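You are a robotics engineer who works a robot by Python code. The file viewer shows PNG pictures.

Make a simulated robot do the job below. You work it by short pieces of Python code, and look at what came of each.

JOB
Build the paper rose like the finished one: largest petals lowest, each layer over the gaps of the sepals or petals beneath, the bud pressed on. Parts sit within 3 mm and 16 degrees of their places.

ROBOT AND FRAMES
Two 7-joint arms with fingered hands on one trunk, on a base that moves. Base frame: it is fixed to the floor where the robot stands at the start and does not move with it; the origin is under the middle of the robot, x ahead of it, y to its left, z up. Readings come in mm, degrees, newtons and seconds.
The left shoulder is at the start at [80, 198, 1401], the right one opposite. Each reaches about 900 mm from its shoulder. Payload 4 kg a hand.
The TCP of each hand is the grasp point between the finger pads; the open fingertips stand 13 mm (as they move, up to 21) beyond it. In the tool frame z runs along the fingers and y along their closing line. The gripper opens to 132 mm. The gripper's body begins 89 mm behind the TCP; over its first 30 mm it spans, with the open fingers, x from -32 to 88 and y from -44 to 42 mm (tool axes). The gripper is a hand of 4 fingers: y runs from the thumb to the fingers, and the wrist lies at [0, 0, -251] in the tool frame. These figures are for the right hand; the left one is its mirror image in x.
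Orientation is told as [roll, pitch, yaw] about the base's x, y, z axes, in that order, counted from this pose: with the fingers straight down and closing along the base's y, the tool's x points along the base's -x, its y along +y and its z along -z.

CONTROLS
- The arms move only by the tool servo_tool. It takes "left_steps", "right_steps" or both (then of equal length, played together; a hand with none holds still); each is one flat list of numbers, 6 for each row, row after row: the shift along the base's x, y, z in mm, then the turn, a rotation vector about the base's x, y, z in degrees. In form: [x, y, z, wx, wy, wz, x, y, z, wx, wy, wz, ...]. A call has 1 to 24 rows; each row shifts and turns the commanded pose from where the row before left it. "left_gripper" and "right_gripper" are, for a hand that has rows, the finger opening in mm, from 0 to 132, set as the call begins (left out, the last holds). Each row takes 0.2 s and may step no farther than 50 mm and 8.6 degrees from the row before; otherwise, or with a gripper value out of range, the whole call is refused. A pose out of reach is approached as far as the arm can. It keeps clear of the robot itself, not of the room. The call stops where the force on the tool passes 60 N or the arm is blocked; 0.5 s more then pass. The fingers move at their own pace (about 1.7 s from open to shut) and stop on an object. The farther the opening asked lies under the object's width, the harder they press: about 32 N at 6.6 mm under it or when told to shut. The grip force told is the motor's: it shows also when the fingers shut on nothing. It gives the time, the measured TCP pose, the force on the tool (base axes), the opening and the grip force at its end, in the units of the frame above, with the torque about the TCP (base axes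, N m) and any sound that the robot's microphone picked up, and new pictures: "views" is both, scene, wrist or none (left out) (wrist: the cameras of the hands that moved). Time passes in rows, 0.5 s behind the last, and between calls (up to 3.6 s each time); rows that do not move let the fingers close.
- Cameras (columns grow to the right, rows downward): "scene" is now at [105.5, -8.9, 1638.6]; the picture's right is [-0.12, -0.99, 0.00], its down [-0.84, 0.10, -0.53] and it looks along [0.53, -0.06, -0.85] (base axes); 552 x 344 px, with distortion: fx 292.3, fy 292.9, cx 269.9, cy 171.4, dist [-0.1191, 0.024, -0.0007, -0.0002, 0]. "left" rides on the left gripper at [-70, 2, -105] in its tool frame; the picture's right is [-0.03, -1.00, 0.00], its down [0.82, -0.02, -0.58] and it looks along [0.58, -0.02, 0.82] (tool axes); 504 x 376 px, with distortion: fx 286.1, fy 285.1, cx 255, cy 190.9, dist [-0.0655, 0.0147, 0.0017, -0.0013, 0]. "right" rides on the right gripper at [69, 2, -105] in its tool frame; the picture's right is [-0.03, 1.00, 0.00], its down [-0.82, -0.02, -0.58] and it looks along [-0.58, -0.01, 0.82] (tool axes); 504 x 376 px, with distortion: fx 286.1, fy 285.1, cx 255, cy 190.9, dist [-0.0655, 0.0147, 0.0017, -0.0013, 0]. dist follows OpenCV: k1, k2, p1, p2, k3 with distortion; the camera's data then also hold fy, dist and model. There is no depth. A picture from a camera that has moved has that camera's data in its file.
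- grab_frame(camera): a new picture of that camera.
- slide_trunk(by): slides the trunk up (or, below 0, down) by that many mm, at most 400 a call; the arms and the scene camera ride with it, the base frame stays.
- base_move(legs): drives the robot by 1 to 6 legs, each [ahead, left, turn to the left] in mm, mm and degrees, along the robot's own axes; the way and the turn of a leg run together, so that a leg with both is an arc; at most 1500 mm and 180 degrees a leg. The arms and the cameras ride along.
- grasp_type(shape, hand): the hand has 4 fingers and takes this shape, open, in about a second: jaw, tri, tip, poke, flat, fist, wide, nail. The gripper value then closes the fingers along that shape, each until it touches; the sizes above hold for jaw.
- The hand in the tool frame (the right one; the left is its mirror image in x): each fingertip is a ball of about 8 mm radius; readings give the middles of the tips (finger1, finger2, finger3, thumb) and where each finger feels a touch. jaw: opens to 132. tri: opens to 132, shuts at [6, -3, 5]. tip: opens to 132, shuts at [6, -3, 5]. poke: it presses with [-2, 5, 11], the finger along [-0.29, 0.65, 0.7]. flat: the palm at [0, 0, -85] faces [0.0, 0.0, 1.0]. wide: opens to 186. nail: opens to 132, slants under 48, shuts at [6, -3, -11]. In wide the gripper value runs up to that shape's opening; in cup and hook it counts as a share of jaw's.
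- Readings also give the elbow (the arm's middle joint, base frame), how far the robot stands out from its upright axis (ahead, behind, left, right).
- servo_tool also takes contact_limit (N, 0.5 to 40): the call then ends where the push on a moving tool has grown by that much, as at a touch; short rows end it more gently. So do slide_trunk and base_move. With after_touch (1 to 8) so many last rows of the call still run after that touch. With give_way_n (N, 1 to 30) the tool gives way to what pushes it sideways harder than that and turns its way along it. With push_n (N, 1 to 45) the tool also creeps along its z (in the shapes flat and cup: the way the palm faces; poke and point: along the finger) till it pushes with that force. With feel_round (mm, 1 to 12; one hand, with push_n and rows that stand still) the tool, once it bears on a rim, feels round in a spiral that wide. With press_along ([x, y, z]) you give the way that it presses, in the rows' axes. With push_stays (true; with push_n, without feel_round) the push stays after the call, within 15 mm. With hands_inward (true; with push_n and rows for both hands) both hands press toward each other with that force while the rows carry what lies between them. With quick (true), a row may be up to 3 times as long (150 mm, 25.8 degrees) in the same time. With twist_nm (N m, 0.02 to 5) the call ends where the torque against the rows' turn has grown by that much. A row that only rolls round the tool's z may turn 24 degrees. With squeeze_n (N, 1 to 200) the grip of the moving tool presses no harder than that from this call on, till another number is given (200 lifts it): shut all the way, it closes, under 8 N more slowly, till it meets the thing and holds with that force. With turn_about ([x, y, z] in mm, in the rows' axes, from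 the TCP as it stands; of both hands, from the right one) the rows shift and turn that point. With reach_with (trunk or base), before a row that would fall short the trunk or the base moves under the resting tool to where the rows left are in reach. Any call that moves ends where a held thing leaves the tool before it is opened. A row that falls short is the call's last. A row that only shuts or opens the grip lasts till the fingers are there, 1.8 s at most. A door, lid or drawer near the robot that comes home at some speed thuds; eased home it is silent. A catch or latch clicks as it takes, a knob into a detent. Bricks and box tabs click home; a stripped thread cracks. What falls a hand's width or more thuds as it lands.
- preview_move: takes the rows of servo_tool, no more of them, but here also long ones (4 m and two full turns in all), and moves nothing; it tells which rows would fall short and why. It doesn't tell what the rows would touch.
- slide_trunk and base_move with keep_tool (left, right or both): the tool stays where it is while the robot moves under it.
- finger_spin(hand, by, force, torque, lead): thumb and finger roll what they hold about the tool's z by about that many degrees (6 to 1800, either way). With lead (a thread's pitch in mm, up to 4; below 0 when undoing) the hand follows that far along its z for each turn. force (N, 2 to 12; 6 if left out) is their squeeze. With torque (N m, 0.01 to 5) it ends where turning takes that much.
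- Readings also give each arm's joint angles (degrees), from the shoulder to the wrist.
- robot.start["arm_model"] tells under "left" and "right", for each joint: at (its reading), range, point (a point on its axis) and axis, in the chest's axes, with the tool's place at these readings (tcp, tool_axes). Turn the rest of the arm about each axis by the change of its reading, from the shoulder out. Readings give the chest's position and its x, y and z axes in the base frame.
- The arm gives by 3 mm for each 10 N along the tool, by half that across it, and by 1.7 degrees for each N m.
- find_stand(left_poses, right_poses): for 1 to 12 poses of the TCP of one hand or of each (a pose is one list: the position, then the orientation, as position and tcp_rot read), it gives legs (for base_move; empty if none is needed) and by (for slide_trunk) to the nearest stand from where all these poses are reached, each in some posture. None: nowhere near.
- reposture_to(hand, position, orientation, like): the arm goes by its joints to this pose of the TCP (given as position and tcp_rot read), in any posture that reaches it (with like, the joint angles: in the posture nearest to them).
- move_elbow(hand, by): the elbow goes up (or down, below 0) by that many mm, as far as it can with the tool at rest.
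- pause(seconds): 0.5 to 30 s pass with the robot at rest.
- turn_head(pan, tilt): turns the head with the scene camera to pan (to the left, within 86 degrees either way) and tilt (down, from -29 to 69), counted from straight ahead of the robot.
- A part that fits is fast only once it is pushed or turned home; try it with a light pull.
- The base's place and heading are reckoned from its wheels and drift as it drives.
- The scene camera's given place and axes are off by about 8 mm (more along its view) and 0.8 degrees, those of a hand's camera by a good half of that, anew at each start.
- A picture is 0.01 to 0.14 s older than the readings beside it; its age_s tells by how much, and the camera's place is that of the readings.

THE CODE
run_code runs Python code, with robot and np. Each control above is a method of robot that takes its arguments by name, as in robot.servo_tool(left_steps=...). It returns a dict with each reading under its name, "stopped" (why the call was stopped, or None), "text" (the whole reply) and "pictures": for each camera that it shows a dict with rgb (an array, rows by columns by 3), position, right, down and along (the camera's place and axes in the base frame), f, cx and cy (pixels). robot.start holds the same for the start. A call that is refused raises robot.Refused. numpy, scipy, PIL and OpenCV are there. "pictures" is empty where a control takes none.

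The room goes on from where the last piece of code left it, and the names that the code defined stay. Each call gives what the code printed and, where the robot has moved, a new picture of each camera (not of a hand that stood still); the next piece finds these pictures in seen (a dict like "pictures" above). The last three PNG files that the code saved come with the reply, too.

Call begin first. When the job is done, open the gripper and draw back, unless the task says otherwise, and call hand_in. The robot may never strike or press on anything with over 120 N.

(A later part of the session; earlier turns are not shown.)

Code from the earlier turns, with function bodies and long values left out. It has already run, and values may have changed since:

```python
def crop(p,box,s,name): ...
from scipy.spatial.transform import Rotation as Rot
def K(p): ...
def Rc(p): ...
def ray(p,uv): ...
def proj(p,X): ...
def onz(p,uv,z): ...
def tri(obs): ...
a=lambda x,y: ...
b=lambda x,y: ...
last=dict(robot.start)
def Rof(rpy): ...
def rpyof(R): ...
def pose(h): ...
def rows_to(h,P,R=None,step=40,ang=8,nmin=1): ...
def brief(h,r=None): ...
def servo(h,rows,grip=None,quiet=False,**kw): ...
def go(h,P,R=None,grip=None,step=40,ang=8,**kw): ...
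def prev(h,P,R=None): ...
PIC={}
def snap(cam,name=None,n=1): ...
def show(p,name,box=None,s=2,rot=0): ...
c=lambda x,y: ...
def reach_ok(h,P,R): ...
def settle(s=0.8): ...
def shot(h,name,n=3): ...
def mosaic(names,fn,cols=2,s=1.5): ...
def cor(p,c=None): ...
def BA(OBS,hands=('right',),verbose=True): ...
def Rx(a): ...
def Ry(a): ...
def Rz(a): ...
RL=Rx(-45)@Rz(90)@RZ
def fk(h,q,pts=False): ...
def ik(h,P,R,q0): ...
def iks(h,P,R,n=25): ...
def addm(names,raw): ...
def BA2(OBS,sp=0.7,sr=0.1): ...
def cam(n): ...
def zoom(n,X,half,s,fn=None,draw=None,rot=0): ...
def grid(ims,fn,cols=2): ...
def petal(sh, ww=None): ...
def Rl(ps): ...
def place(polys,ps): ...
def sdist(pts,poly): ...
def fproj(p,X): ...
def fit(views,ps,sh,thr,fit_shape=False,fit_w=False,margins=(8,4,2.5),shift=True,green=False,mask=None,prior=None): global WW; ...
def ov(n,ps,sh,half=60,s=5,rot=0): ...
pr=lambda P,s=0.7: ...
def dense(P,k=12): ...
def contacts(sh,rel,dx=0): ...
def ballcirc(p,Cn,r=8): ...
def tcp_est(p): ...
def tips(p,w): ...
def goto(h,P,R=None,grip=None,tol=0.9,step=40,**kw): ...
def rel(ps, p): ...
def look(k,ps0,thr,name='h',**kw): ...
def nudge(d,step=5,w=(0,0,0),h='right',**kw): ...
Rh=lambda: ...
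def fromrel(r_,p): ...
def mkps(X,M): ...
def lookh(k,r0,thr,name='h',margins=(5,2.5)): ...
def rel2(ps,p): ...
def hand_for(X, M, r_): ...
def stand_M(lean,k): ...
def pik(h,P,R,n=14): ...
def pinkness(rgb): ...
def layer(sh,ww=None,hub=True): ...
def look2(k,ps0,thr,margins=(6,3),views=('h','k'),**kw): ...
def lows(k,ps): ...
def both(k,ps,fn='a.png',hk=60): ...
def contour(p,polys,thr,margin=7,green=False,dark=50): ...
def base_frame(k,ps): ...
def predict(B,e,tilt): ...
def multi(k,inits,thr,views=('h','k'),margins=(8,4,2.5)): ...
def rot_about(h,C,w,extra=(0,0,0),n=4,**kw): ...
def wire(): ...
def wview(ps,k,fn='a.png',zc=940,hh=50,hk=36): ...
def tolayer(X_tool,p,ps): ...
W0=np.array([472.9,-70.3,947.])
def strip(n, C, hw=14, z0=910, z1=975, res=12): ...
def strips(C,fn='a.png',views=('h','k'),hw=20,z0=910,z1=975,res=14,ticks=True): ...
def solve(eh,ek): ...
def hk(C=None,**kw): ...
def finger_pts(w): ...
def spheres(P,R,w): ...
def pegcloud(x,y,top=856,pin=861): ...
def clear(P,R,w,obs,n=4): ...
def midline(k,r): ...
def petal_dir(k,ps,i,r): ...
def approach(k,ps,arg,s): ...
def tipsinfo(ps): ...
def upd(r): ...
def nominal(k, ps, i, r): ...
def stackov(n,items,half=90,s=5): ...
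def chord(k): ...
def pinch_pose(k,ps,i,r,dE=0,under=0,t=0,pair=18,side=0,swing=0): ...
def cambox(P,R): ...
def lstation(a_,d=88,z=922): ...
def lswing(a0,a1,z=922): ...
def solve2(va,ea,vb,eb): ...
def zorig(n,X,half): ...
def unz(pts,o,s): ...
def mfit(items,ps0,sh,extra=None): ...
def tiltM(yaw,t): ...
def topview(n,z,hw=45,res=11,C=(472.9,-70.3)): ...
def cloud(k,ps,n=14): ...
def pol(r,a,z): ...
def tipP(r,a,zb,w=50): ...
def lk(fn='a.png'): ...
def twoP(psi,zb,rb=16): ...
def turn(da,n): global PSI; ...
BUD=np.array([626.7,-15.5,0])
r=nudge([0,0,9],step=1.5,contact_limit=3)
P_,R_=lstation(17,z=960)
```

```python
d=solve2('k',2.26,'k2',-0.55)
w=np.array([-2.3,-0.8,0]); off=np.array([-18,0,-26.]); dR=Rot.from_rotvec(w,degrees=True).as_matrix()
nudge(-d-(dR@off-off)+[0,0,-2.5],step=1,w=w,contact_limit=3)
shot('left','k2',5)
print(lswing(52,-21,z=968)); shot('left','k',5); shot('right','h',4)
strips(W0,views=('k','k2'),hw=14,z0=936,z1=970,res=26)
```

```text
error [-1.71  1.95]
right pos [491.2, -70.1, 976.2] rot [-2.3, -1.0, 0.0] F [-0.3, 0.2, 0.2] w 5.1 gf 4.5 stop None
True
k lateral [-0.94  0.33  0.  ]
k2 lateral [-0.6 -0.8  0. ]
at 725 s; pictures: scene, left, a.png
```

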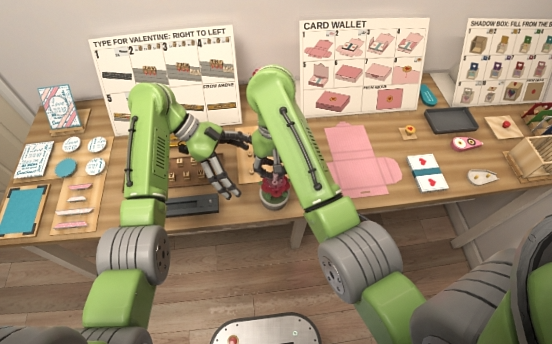

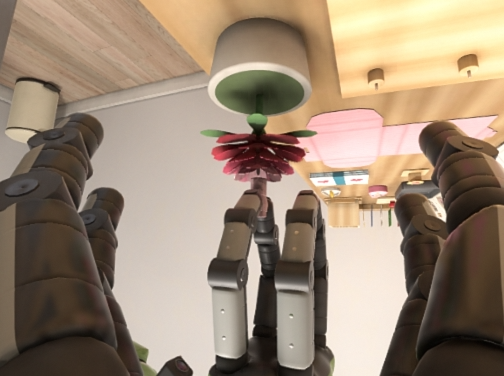

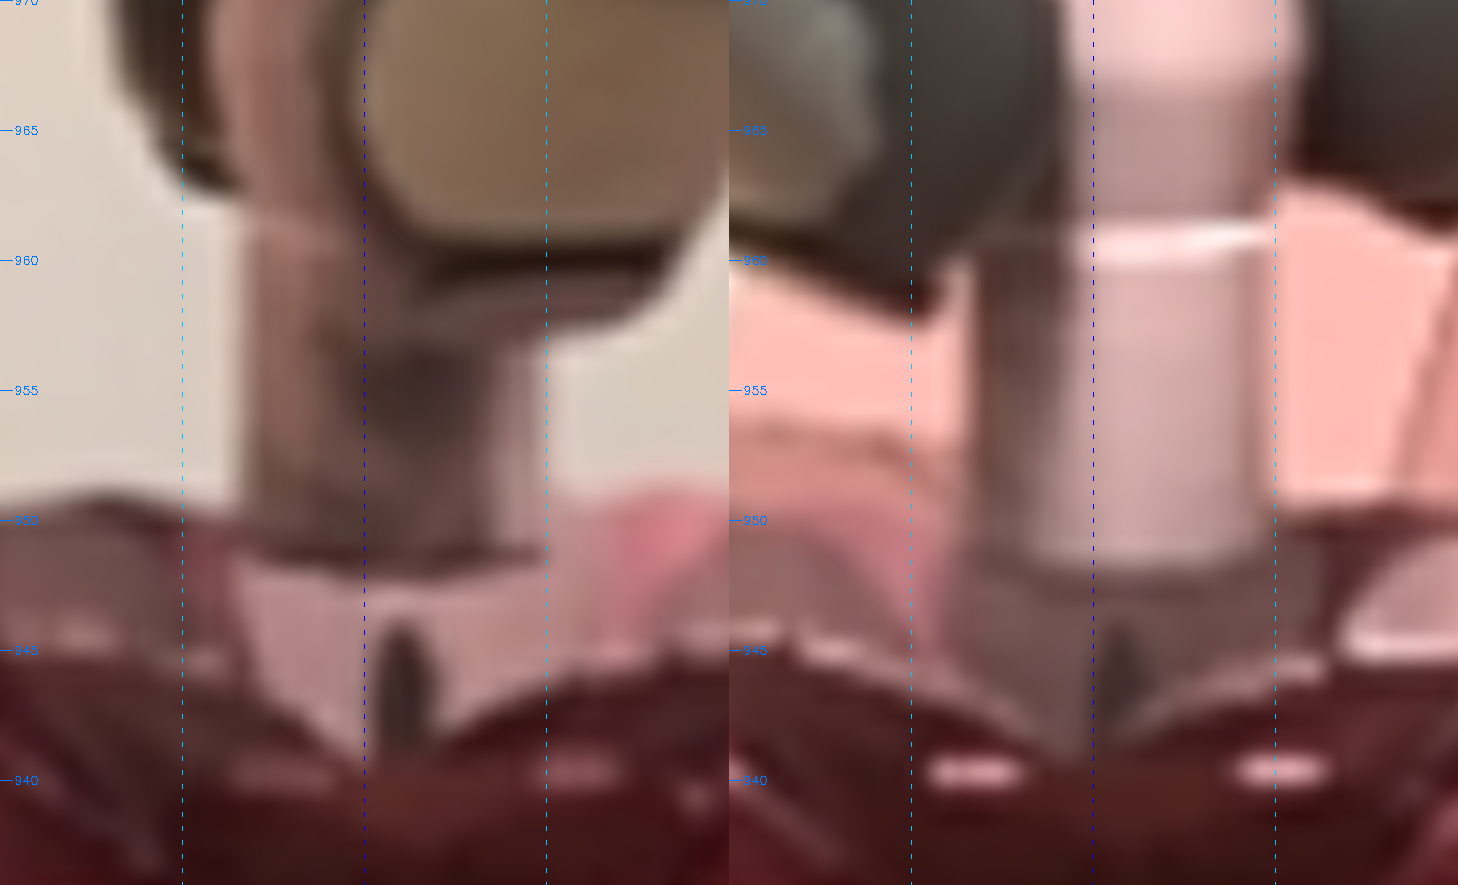

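```python
shot('right','h',2); print(tcp_est(PIC['h']))
r=nudge([0,0,-2],step=0.5,contact_limit=2.5); shot('left','k',4)
r=nudge([0,0,-4],step=0.5,contact_limit=2.5); print(r['text'][-600:])
settle(1); brief('right')
shot('left','k2',4); shot('right','h',3); print(tcp_est(PIC['h']))
strips(W0,views=('k','k2'),hw=18,z0=934,z1=978,res=20)
```

```text
[490.99992542 -70.8561135  975.70439774]
right pos [491.9, -71.4, 972.8] rot [-2.3, -1.1, 0.0] F [0.5, -0.2, 0.1] w 5.0 gf 4.3 stop None
right pos [490.6, -71.6, 969.3] rot [-2.3, -1.1, 0.0] F [-0.1, 1.2, 0.6] w 5.0 gf 5.0 stop None
ips: [[17.6, 12.7, 4.7], [-18.3, 7.2, 4.9], [-18.6, -4.4, 4.8], [17.8, -12.6, 4.8]]
right_touch: [[17.9, 6.8, 4.3], -, -, [18.3, -6.5, 5.1]]
right_joint angles: [-18.5, -14.6, 83.5, 42.9, 55.2, -145.2, -14.3]
right_elbow: [201.6, -155.9, 1142.6]
right joints allow a turn about the tool's z of: [190.0, -170.0]
trunk travel left (down, up): [-740.0, 100.0]
robot x, y, heading: [2.3, 1.2, 0.3]
stands out: [625.0, 275.0, 275.0, 283.0]
chest position: [4.5, -0.0, 1330.4]
chest axes: [[1.0, 0.0028, -0.0023], [-0.0028, 1.0, -0.0003], [0.0023, 0.0003, 1.0]]
head pan, tilt: [-6.8, 57.8]
stops so far: 3
right pos [490.7, -71.7, 969.3] rot [-2.3, -1.1, 0.0] F [-0.2, 0.4, 0.2] w 5.0 gf 4.6 stop None
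[490.89992542 -71.3061135  969.60439774]
k lateral [-0.94  0.33  0.  ]
k2 lateral [-0.94  0.33  0.  ]
at 732 s; pictures: scene, right, a.png
```

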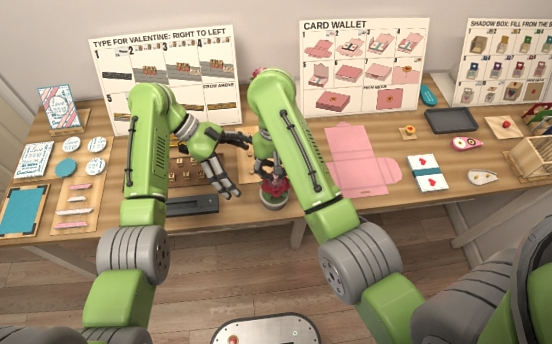

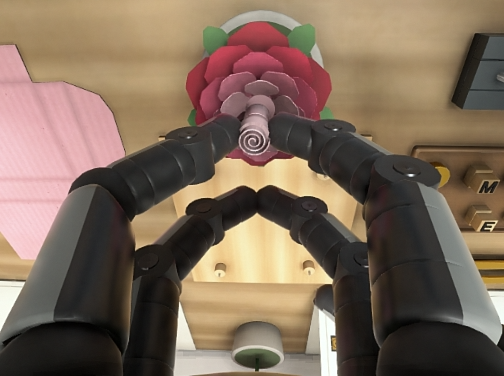

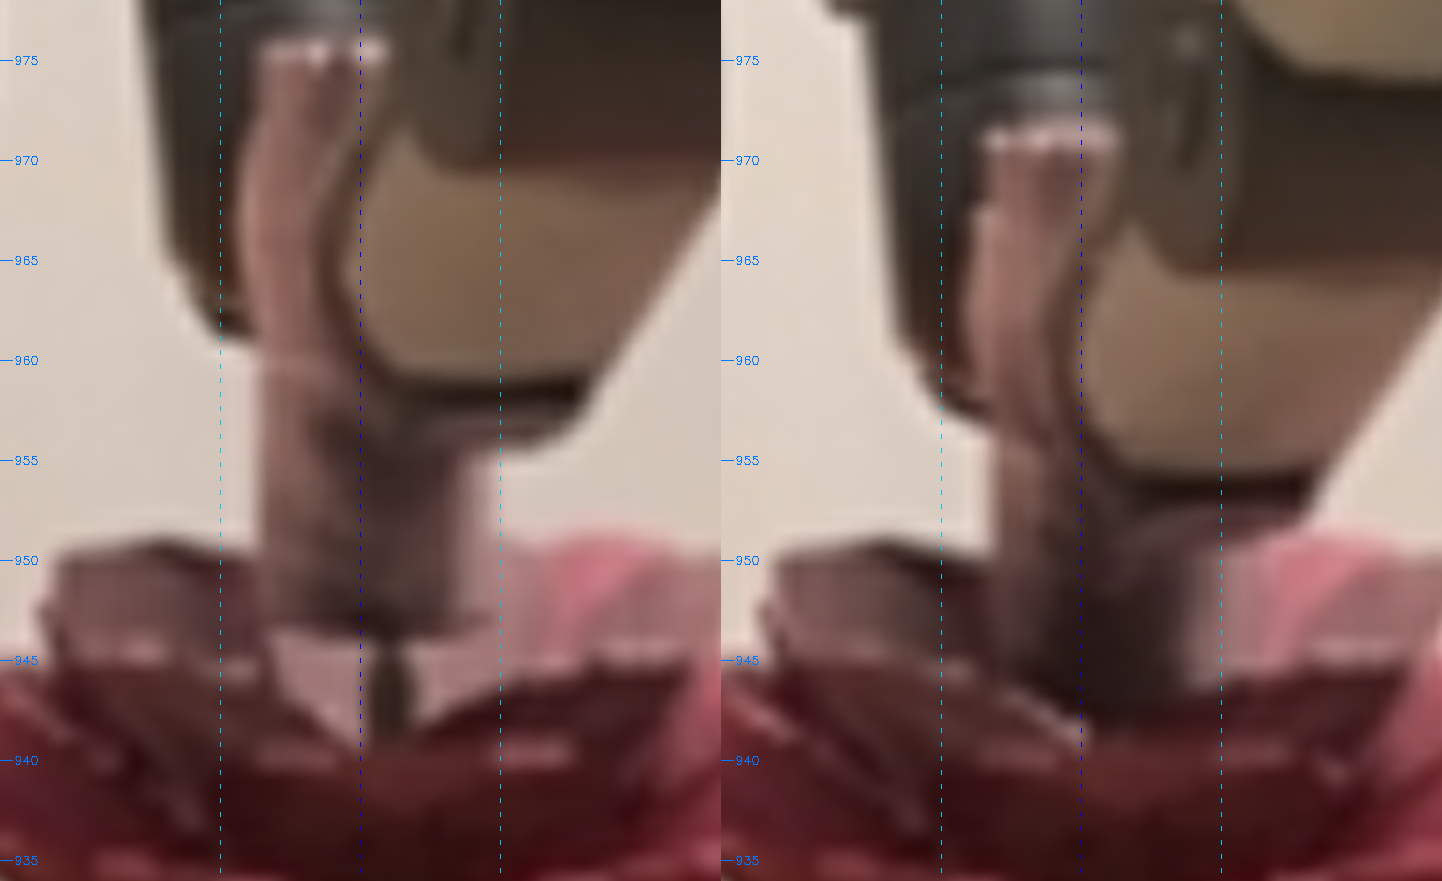

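```python
for j in range(3):
    r=nudge([0,0,-1.4],step=0.5,contact_limit=2.5,quiet=True); s=settle(1); brief('right'); print(r['stopped'],[l for l in r['text'].split('\n') if 'sound' in l or 'hear' in l],last.get('right_touch'))
    if r['stopped']: break
shot('left','k2',4); shot('right','h',3); print(tcp_est(PIC['h']))
strips(W0,views=('k2',),hw=24,z0=930,z1=975,res=18)
zoom('h',[472.9,-70.3,948],60,7,'b.png')
```

```text
right pos [490.8, -70.7, 967.5] rot [-2.3, -1.1, 0.0] F [-1.1, -0.5, -0.2] w 5.0 gf 4.6 stop None
None [] [[17.5, 6.8, 4.8], None, None, [18.4, -6.5, 4.8]]
right pos [490.0, -70.0, 967.4] rot [-2.3, -1.1, 0.0] F [-0.1, 0.6, 0.2] w 5.0 gf 4.8 stop None
None [] [[17.4, 6.4, 5.1], None, None, [17.8, -6.0, 4.9]]
right pos [491.0, -70.7, 966.2] rot [-2.3, -1.1, 0.0] F [0.2, 1.2, 0.4] w 5.0 gf 5.2 stop None
None [] [[18.2, 7.1, 4.6], None, None, [17.9, -5.7, 5.1]]
[490.84992542 -70.5061135  966.15439774]
k2 lateral [-0.94  0.33  0.  ]
at 739 s; pictures: scene, right, a.png, b.png
```

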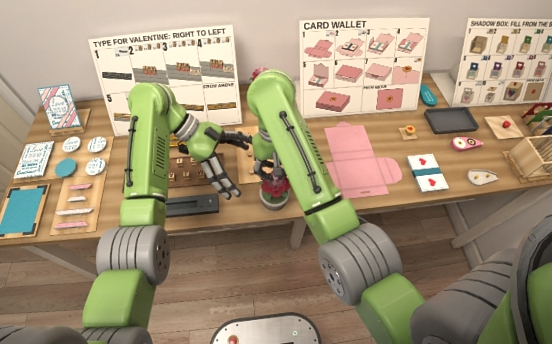

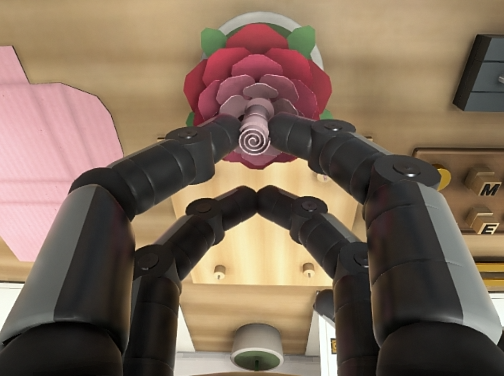

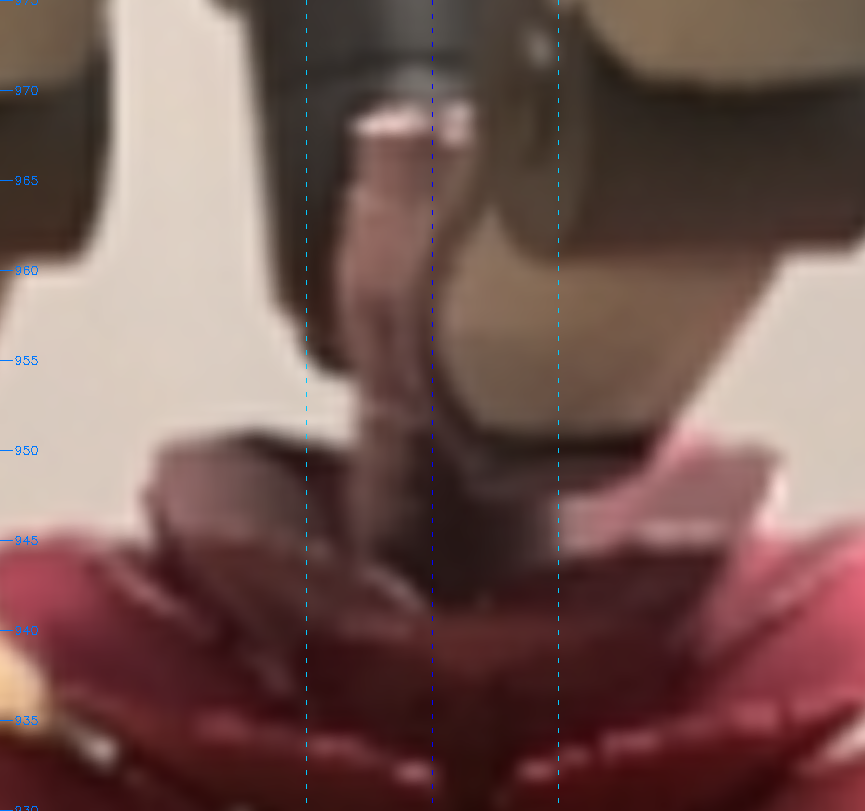

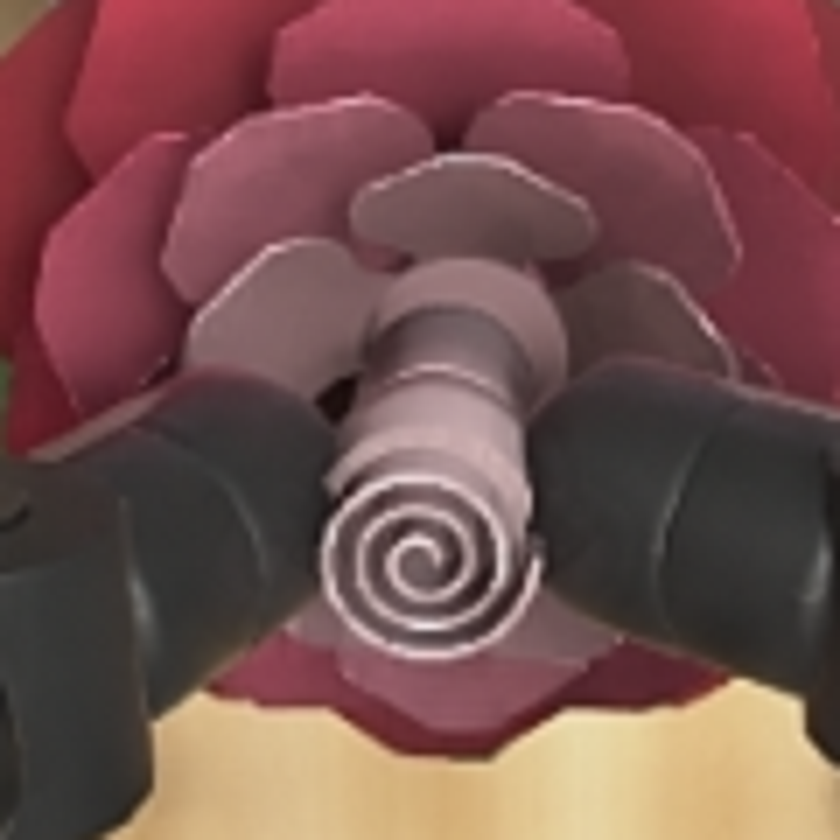

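```python
servo('right',[[0]*6]*4,18); 
nudge([0,0,24],step=3,contact_limit=3)
shot('left','k',4); shot('right','h',3); print(tcp_est(PIC['h']))
strips(W0,views=('k',),hw=28,z0=925,z1=980,res=16)
zoom('h',[472.9,-70.3,948],60,7,'b.png')
```

```text
right pos [492.1, -69.9, 965.0] rot [-2.3, -1.1, 0.0] F [0.1, 0.7, -0.7] w 17.8 gf 0.2 stop None
right pos [489.5, -69.8, 989.0] rot [-2.3, -1.1, 0.0] F [0.1, -0.7, -0.2] w 17.8 gf 0.1 stop None
[489.79992542 -69.8561135  989.50439774]
k lateral [-0.94  0.33  0.  ]
at 744 s; pictures: scene, right, a.png, b.png
```

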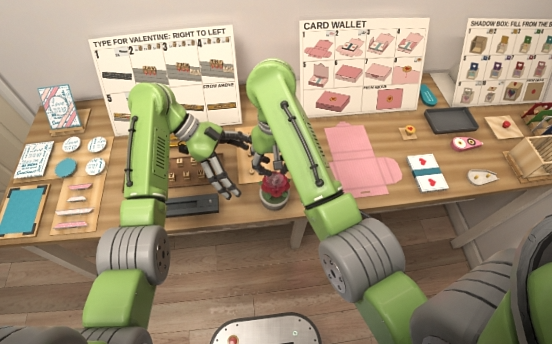

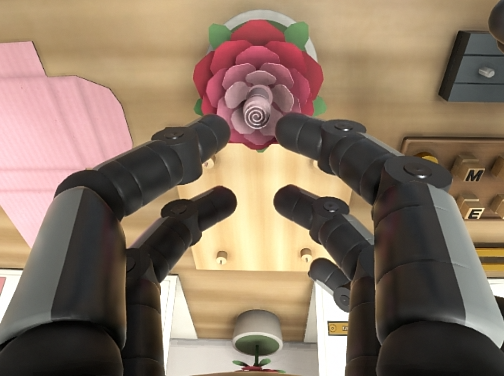

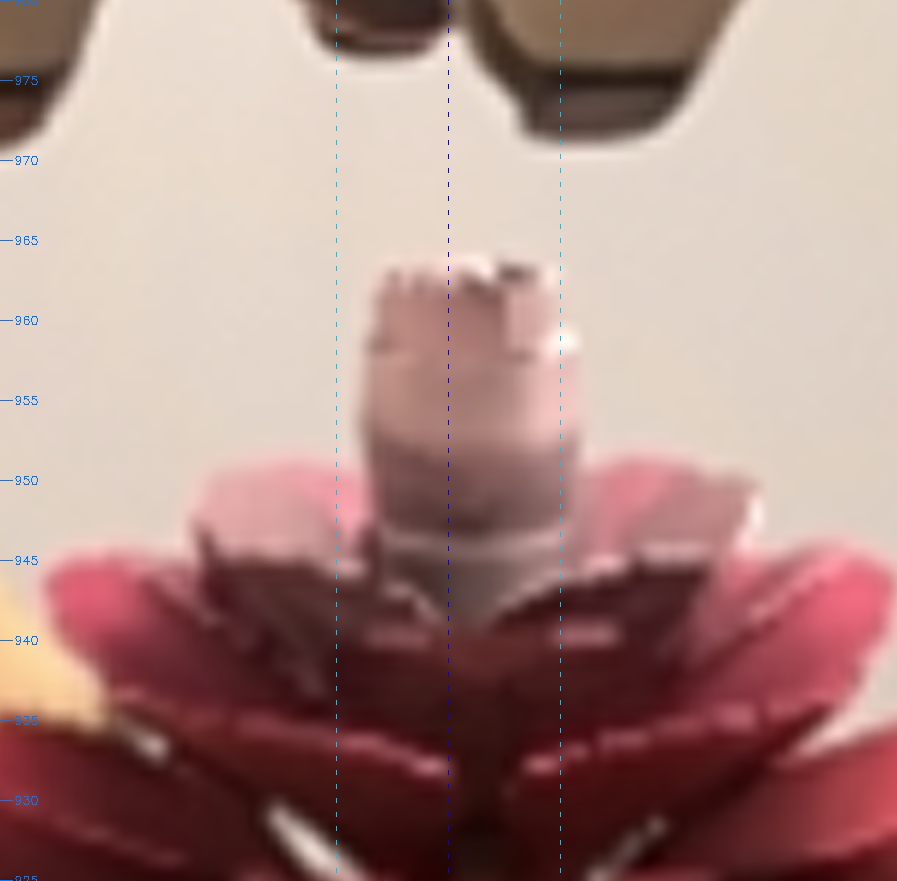

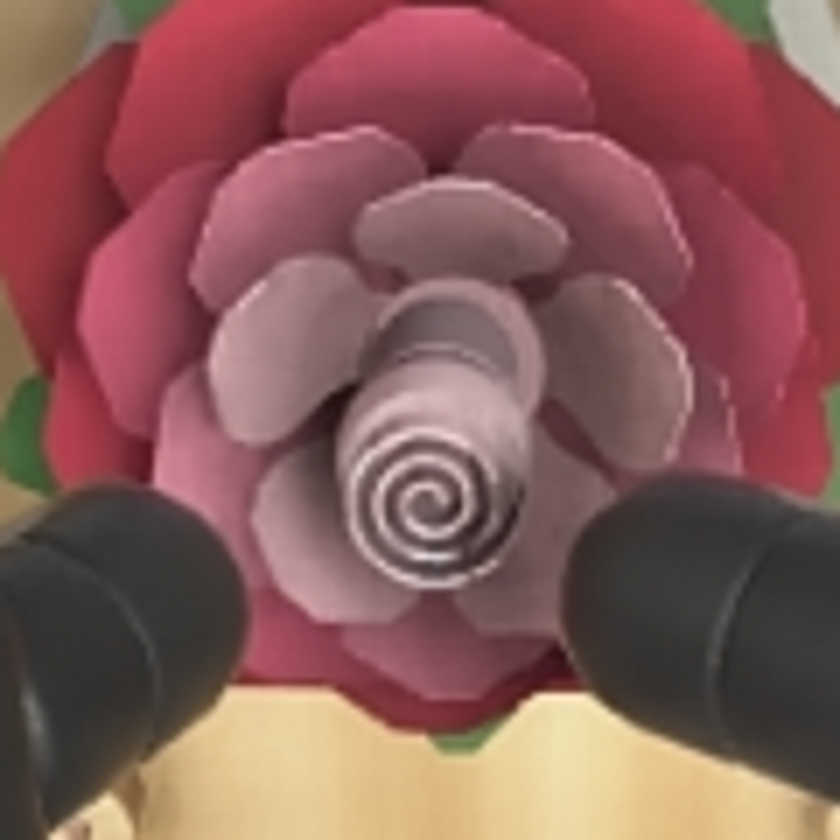

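```python
servo('right',[[0]*6]*5,0,squeeze_n=8,quiet=True)
goto('right',[490.7,-70.3,982],[0,0,0],step=3)
shot('left','k',4); shot('right','h',3); print(tcp_est(PIC['h']),last['right_fingertips'])
strips(W0,views=('k','h'),hw=22,z0=930,z1=985,res=14)
```

```text
right pos [489.0, -69.6, 981.7] rot [0.2, 0.0, 0.0] F [0.7, 0.2, -0.8] w 0.0 gf 8.1 stop None
[489.85       -69.81673471 982.2968292 ] [[18.6, 7.0, 5.2], [-17.7, 6.6, 5.5], [-18.1, -5.4, 5.0], [17.1, -4.3, 5.3]]
k lateral [-0.94  0.33  0.  ]
h lateral [-0.08 -1.    0.  ]
at 751 s; pictures: scene, right, a.png
```

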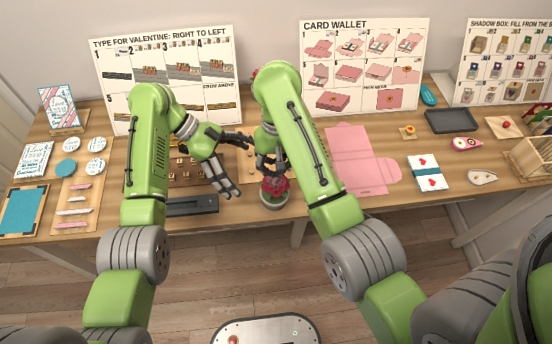

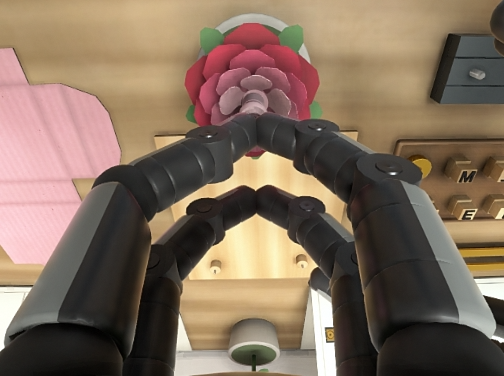

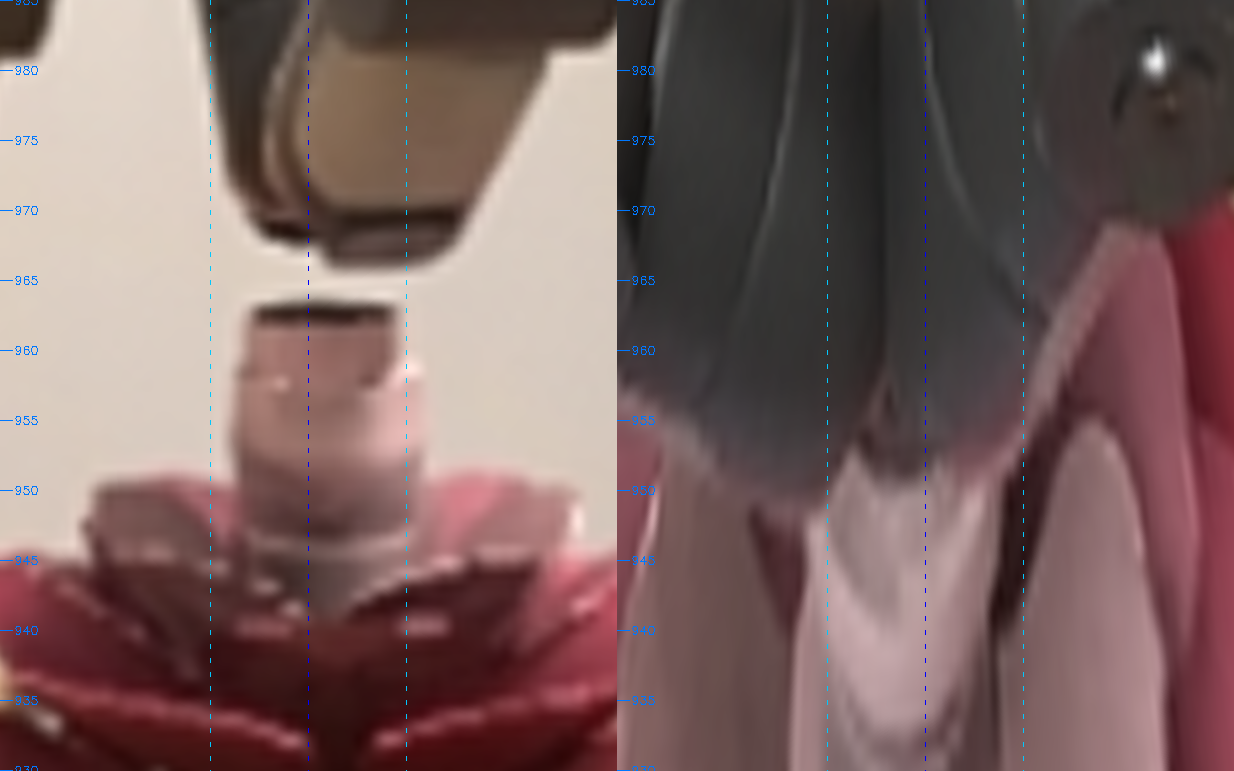

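```python
nudge([1.3,-1.5,-1],step=1)
r=nudge([0,0,-7],step=0.5,contact_limit=3); print(r['text'][:400])
settle(1); brief('right')
shot('left','k',4); print(last.get('right_touch'))
strips(W0,views=('k',),hw=24,z0=925,z1=980,res=14)
```

```text
right pos [492.2, -69.5, 980.9] rot [0.2, 0.0, 0.0] F [-0.2, -0.3, 0.7] w 0.0 gf 8.4 stop None
right pos [491.3, -71.4, 978.4] rot [0.2, 0.0, 0.1] F [-0.1, -1.5, 0.6] w 0.0 gf 7.9 stop stopped in row 11 (right hand): the force on the tool changed by as much as was asked; the commanded pose now lies on the row's line, as far along as the tool got
t: 754.3
left_position: [504.7, 11.6, 969.5]
left_tcp_rot: [0.1, 44.9, 69.2]
left_ft_force: [-0.1, 0.4, -0.4]
left_moment: [0.02, -0.01, -0.03]
left_grip_width: 131.9
left_grip_force: 0.0
left_shape: jaw
left_fingertips: [[-18.2, 73.8, 4.6], [18.4, 73.7, 5.3], [18.3, -73.8, 5.1], [-17.3, -74.0, 5.1]]
left_joint angles: [-2.6, 6.0, 53.1, 45.4, 107.6, -149.0, -121.6]
left_elbow: [259.8, 188.8, 1107.
right pos [491.6, -70.4, 977.5] rot [0.4, -0.1, -0.1] F [0.0, -0.5, 2.6] w 0.0 gf 7.5 stop None
None
k lateral [-0.94  0.33  0.  ]
at 756 s; pictures: scene, right, a.png
```

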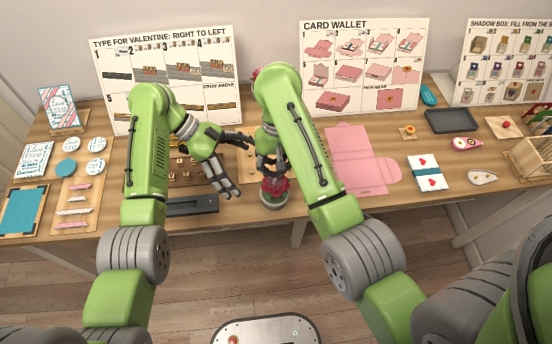

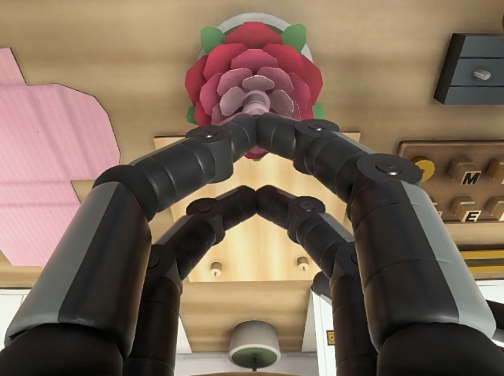

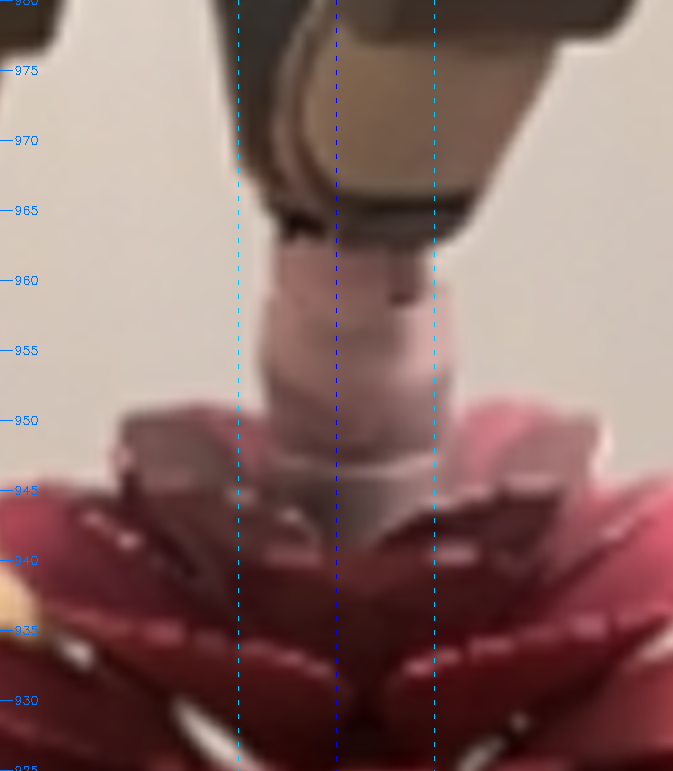

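```python
def snd(r): return [l for l in r['text'].split('\n') if any(w in l.lower() for w in ('sound','hear','click','micro','crack','thud'))]
ims=[]
for j in range(5):
    r=servo('right',[[0,0,-0.4,0,0,0]]*2+[[0]*6]*3,quiet=True); s=settle(0.8)
    F=last['right_ft_force']; print(last['right_position'],F,r['stopped'],snd(r),snd(s))
    if F[2]>9.5: break
shot('left','k2',4)
strips(W0,views=('k','k2'),hw=24,z0=925,z1=980,res=14)
print([k_ for k_ in r if 'left' not in k_ and 'right' not in k_])
```

```text
[491.7, -70.2, 977.4] [-1.0, -1.1, 4.2] None [] []
[491.7, -70.0, 977.2] [-0.6, -1.2, 5.1] None [] []
[491.7, -70.0, 977.2] [-0.7, -0.4, 5.8] None [] []
[491.2, -70.5, 976.5] [-2.5, -0.9, 9.0] None [] []
[491.0, -70.7, 976.5] [-1.8, 0.5, 8.5] None [] []
k lateral [-0.94  0.33  0.  ]
k2 lateral [-0.95  0.32  0.  ]
['stopped', 'text', 't', 'robot x, y, heading', 'stands out', 'chest position', 'chest axes', 'head pan, tilt', 'stops so far', 'pictures']
at 766 s; pictures: scene, a.png
```

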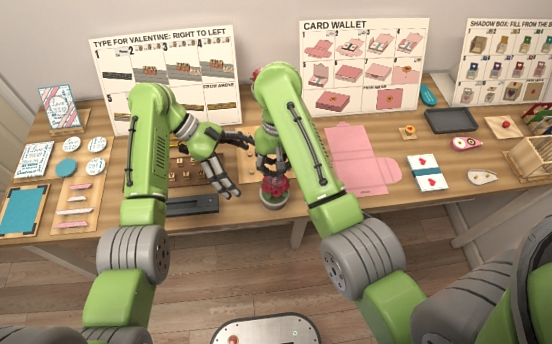

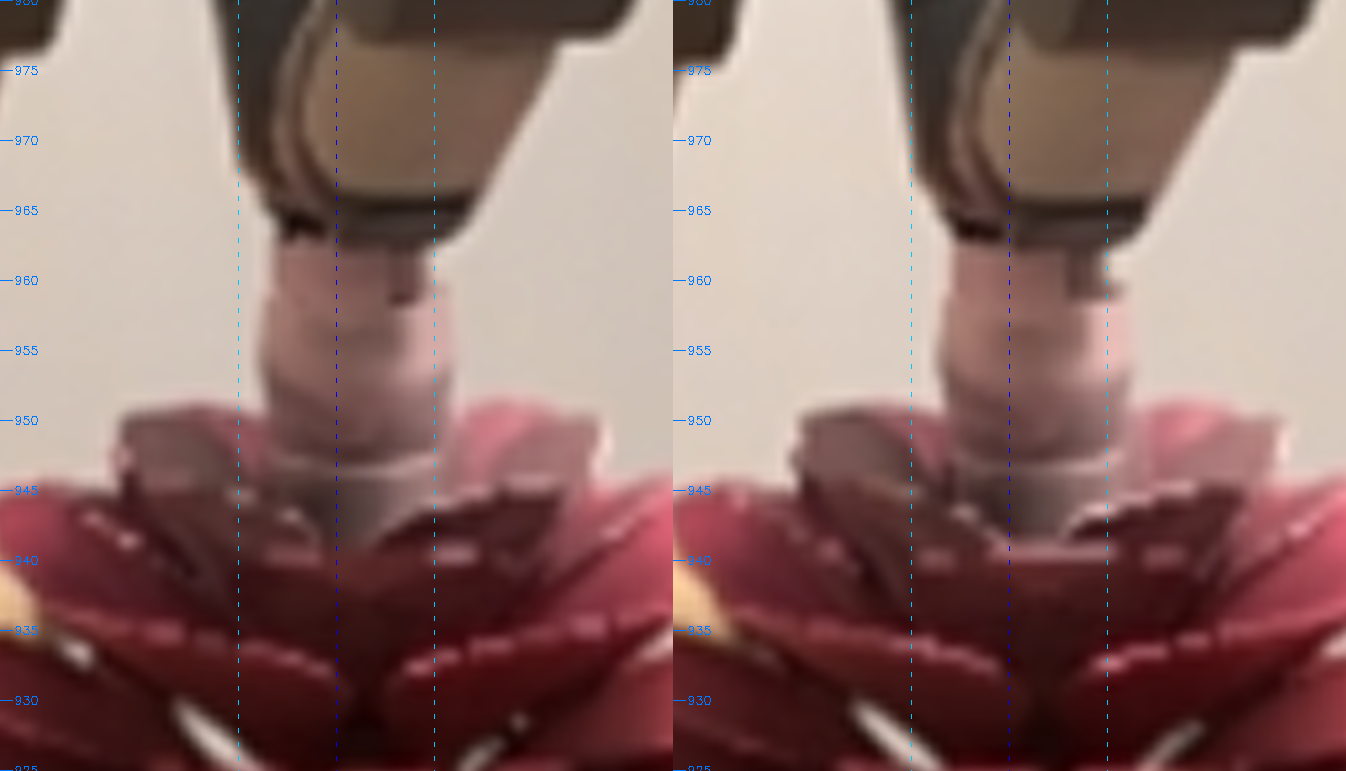

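```python
nudge([0,0,8],step=1); nudge([0,0,20],step=5)
go('right',[500,-70,1010],[0,0,0],grip=70,step=10)
shot('left','k',5); shot('right','t',4)
strips(W0,views=('k',),hw=48,z0=895,z1=972,res=11)
zoom('t',[472.9,-70.3,935],72,6,'b.png')
```

```text
right pos [490.8, -70.3, 982.3] rot [0.3, 0.0, -0.1] F [0.2, -0.5, -0.5] w 0.0 gf 7.7 stop None
right pos [493.0, -70.8, 1002.8] rot [0.3, -0.1, 0.0] F [1.0, 0.0, -0.2] w 0.0 gf 8.1 stop None
right pos [498.2, -69.1, 1008.0] rot [-0.2, 0.1, -0.2] F [-0.4, 0.0, 0.1] w 68.0 gf 0.1 stop None
k lateral [-0.94  0.33  0.  ]
at 772 s; pictures: scene, right, a.png, b.png
```

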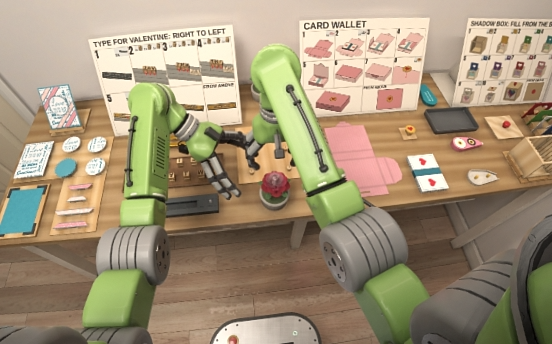

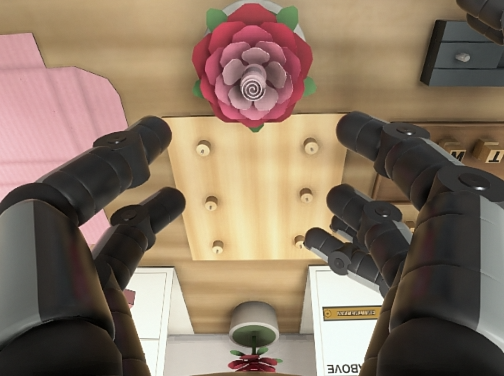

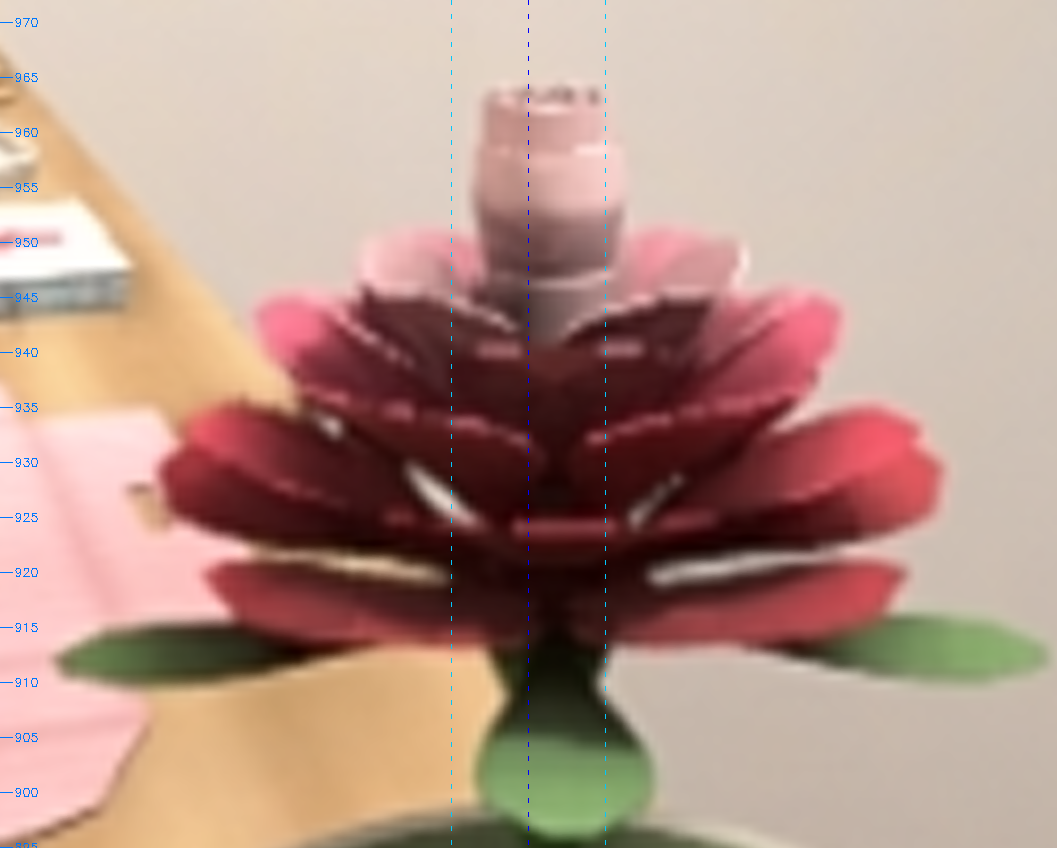

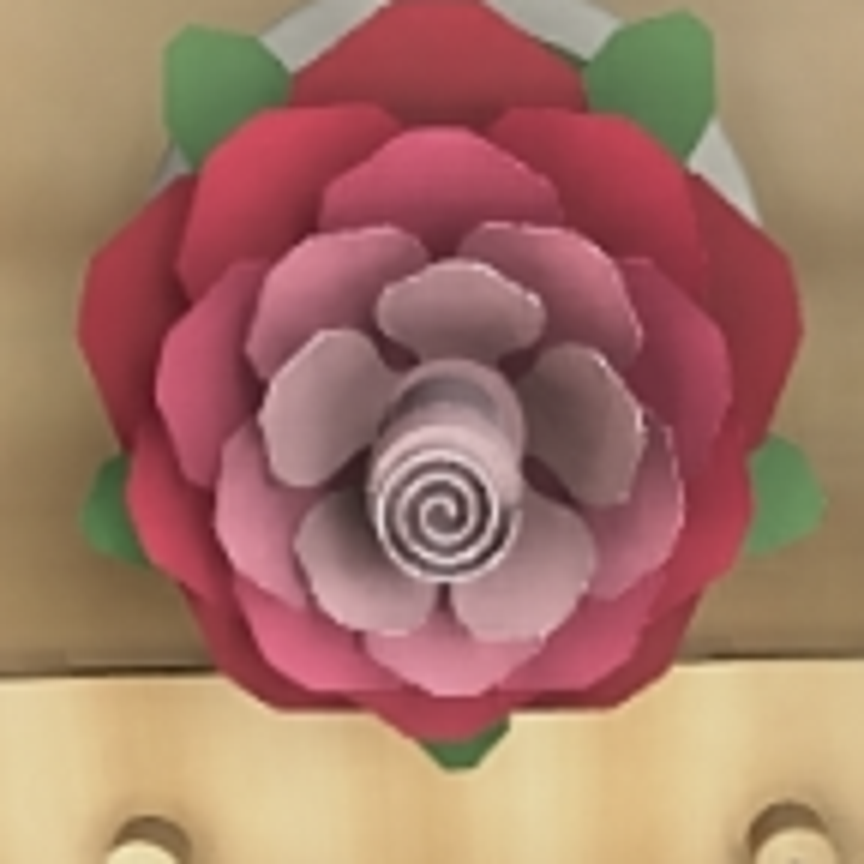

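```python
go('left',[520,90,985],Rz(-10)@RL,step=20,quiet=True)
shot('left','kb',5)
Rf=Rof([0,-45,0]); print(Rf[:,2].round(2), reach_ok('right',[700,-88,985],Rf))
go('right',[560,-80,1040],[0,0,0],grip=80,step=20,quiet=True)
go('right',[700,-88,1040],Rf,step=20,ang=6,quiet=True)
go('right',[705,-88,975],Rf,step=12,contact_limit=4)
shot('right','f',6)
FIN=np.array([920,-83,0.])
strips(FIN,views=('f',),hw=55,z0=835,z1=980,res=7)
print(cam('f')['position'])
```

```text
[ 0.71  0.   -0.71] True
right pos [705.4, -86.6, 972.7] rot [0.1, -45.5, -0.1] F [-0.6, 1.1, 0.2] w 78.8 gf 0.1 stop None
f lateral [-0. -1.  0.]
[ 582.68227036  -82.98657904 1001.21528598]
at 781 s; pictures: scene, right, left, a.png
```

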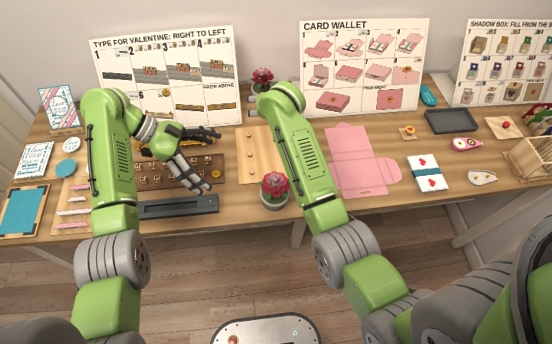

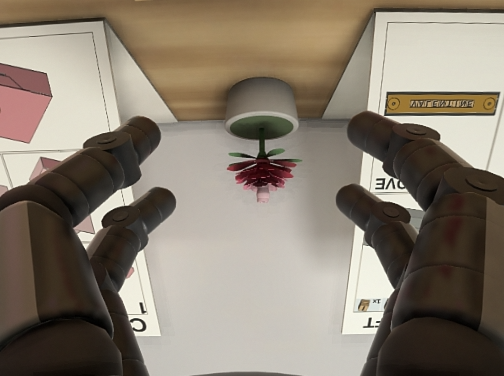

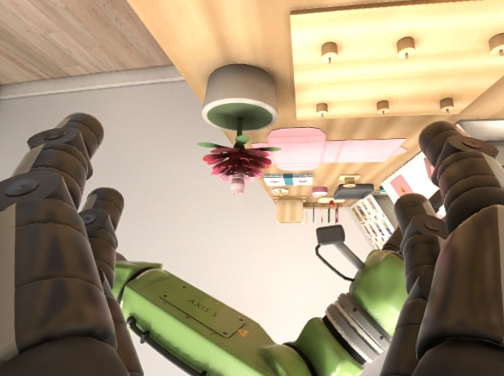

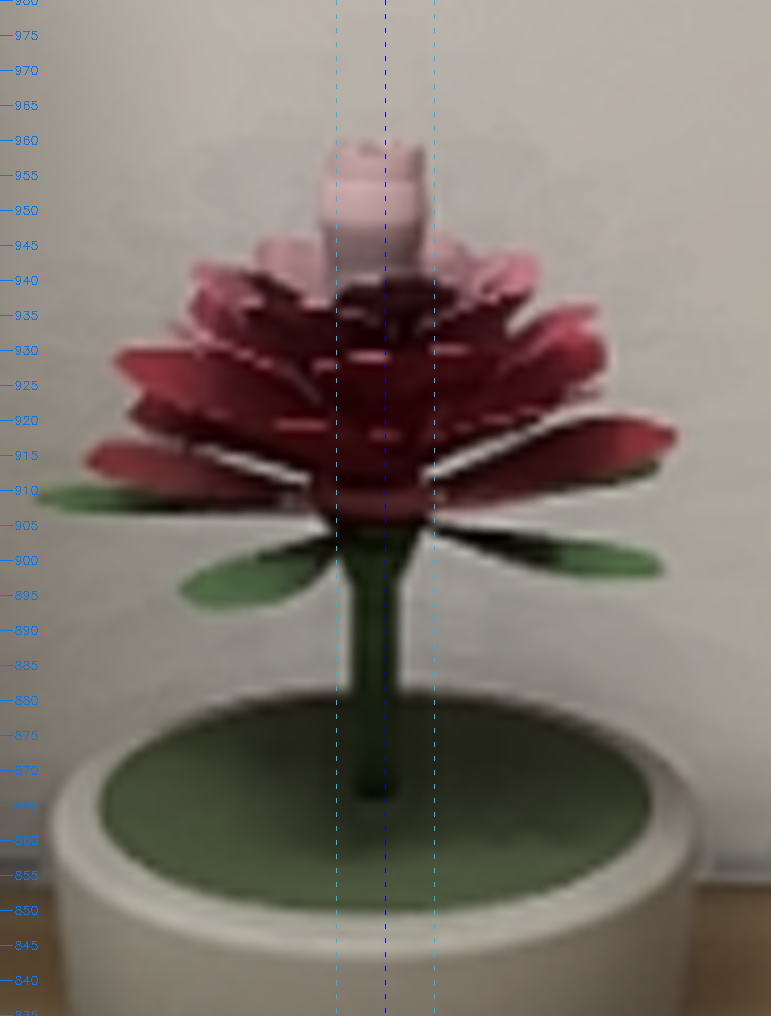

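```python
go('right',[705,-88,1060],Rf,step=15,quiet=True); shot('right','f2',6)
def budtop(n,X):
    return zoom(n,X,25,16)
Xg=np.array([905,-82,960.])
grid([budtop('f',Xg),budtop('f2',Xg)],'b.png')
print(zorig('f',Xg,25),zorig('f2',Xg,25))
strips(W0,views=('kb',),hw=55,z0=835,z1=980,res=7)
```

```text
[237 176] [237 103]
kb lateral [-0.98  0.22  0.  ]
at 784 s; pictures: scene, right, b.png, a.png
```

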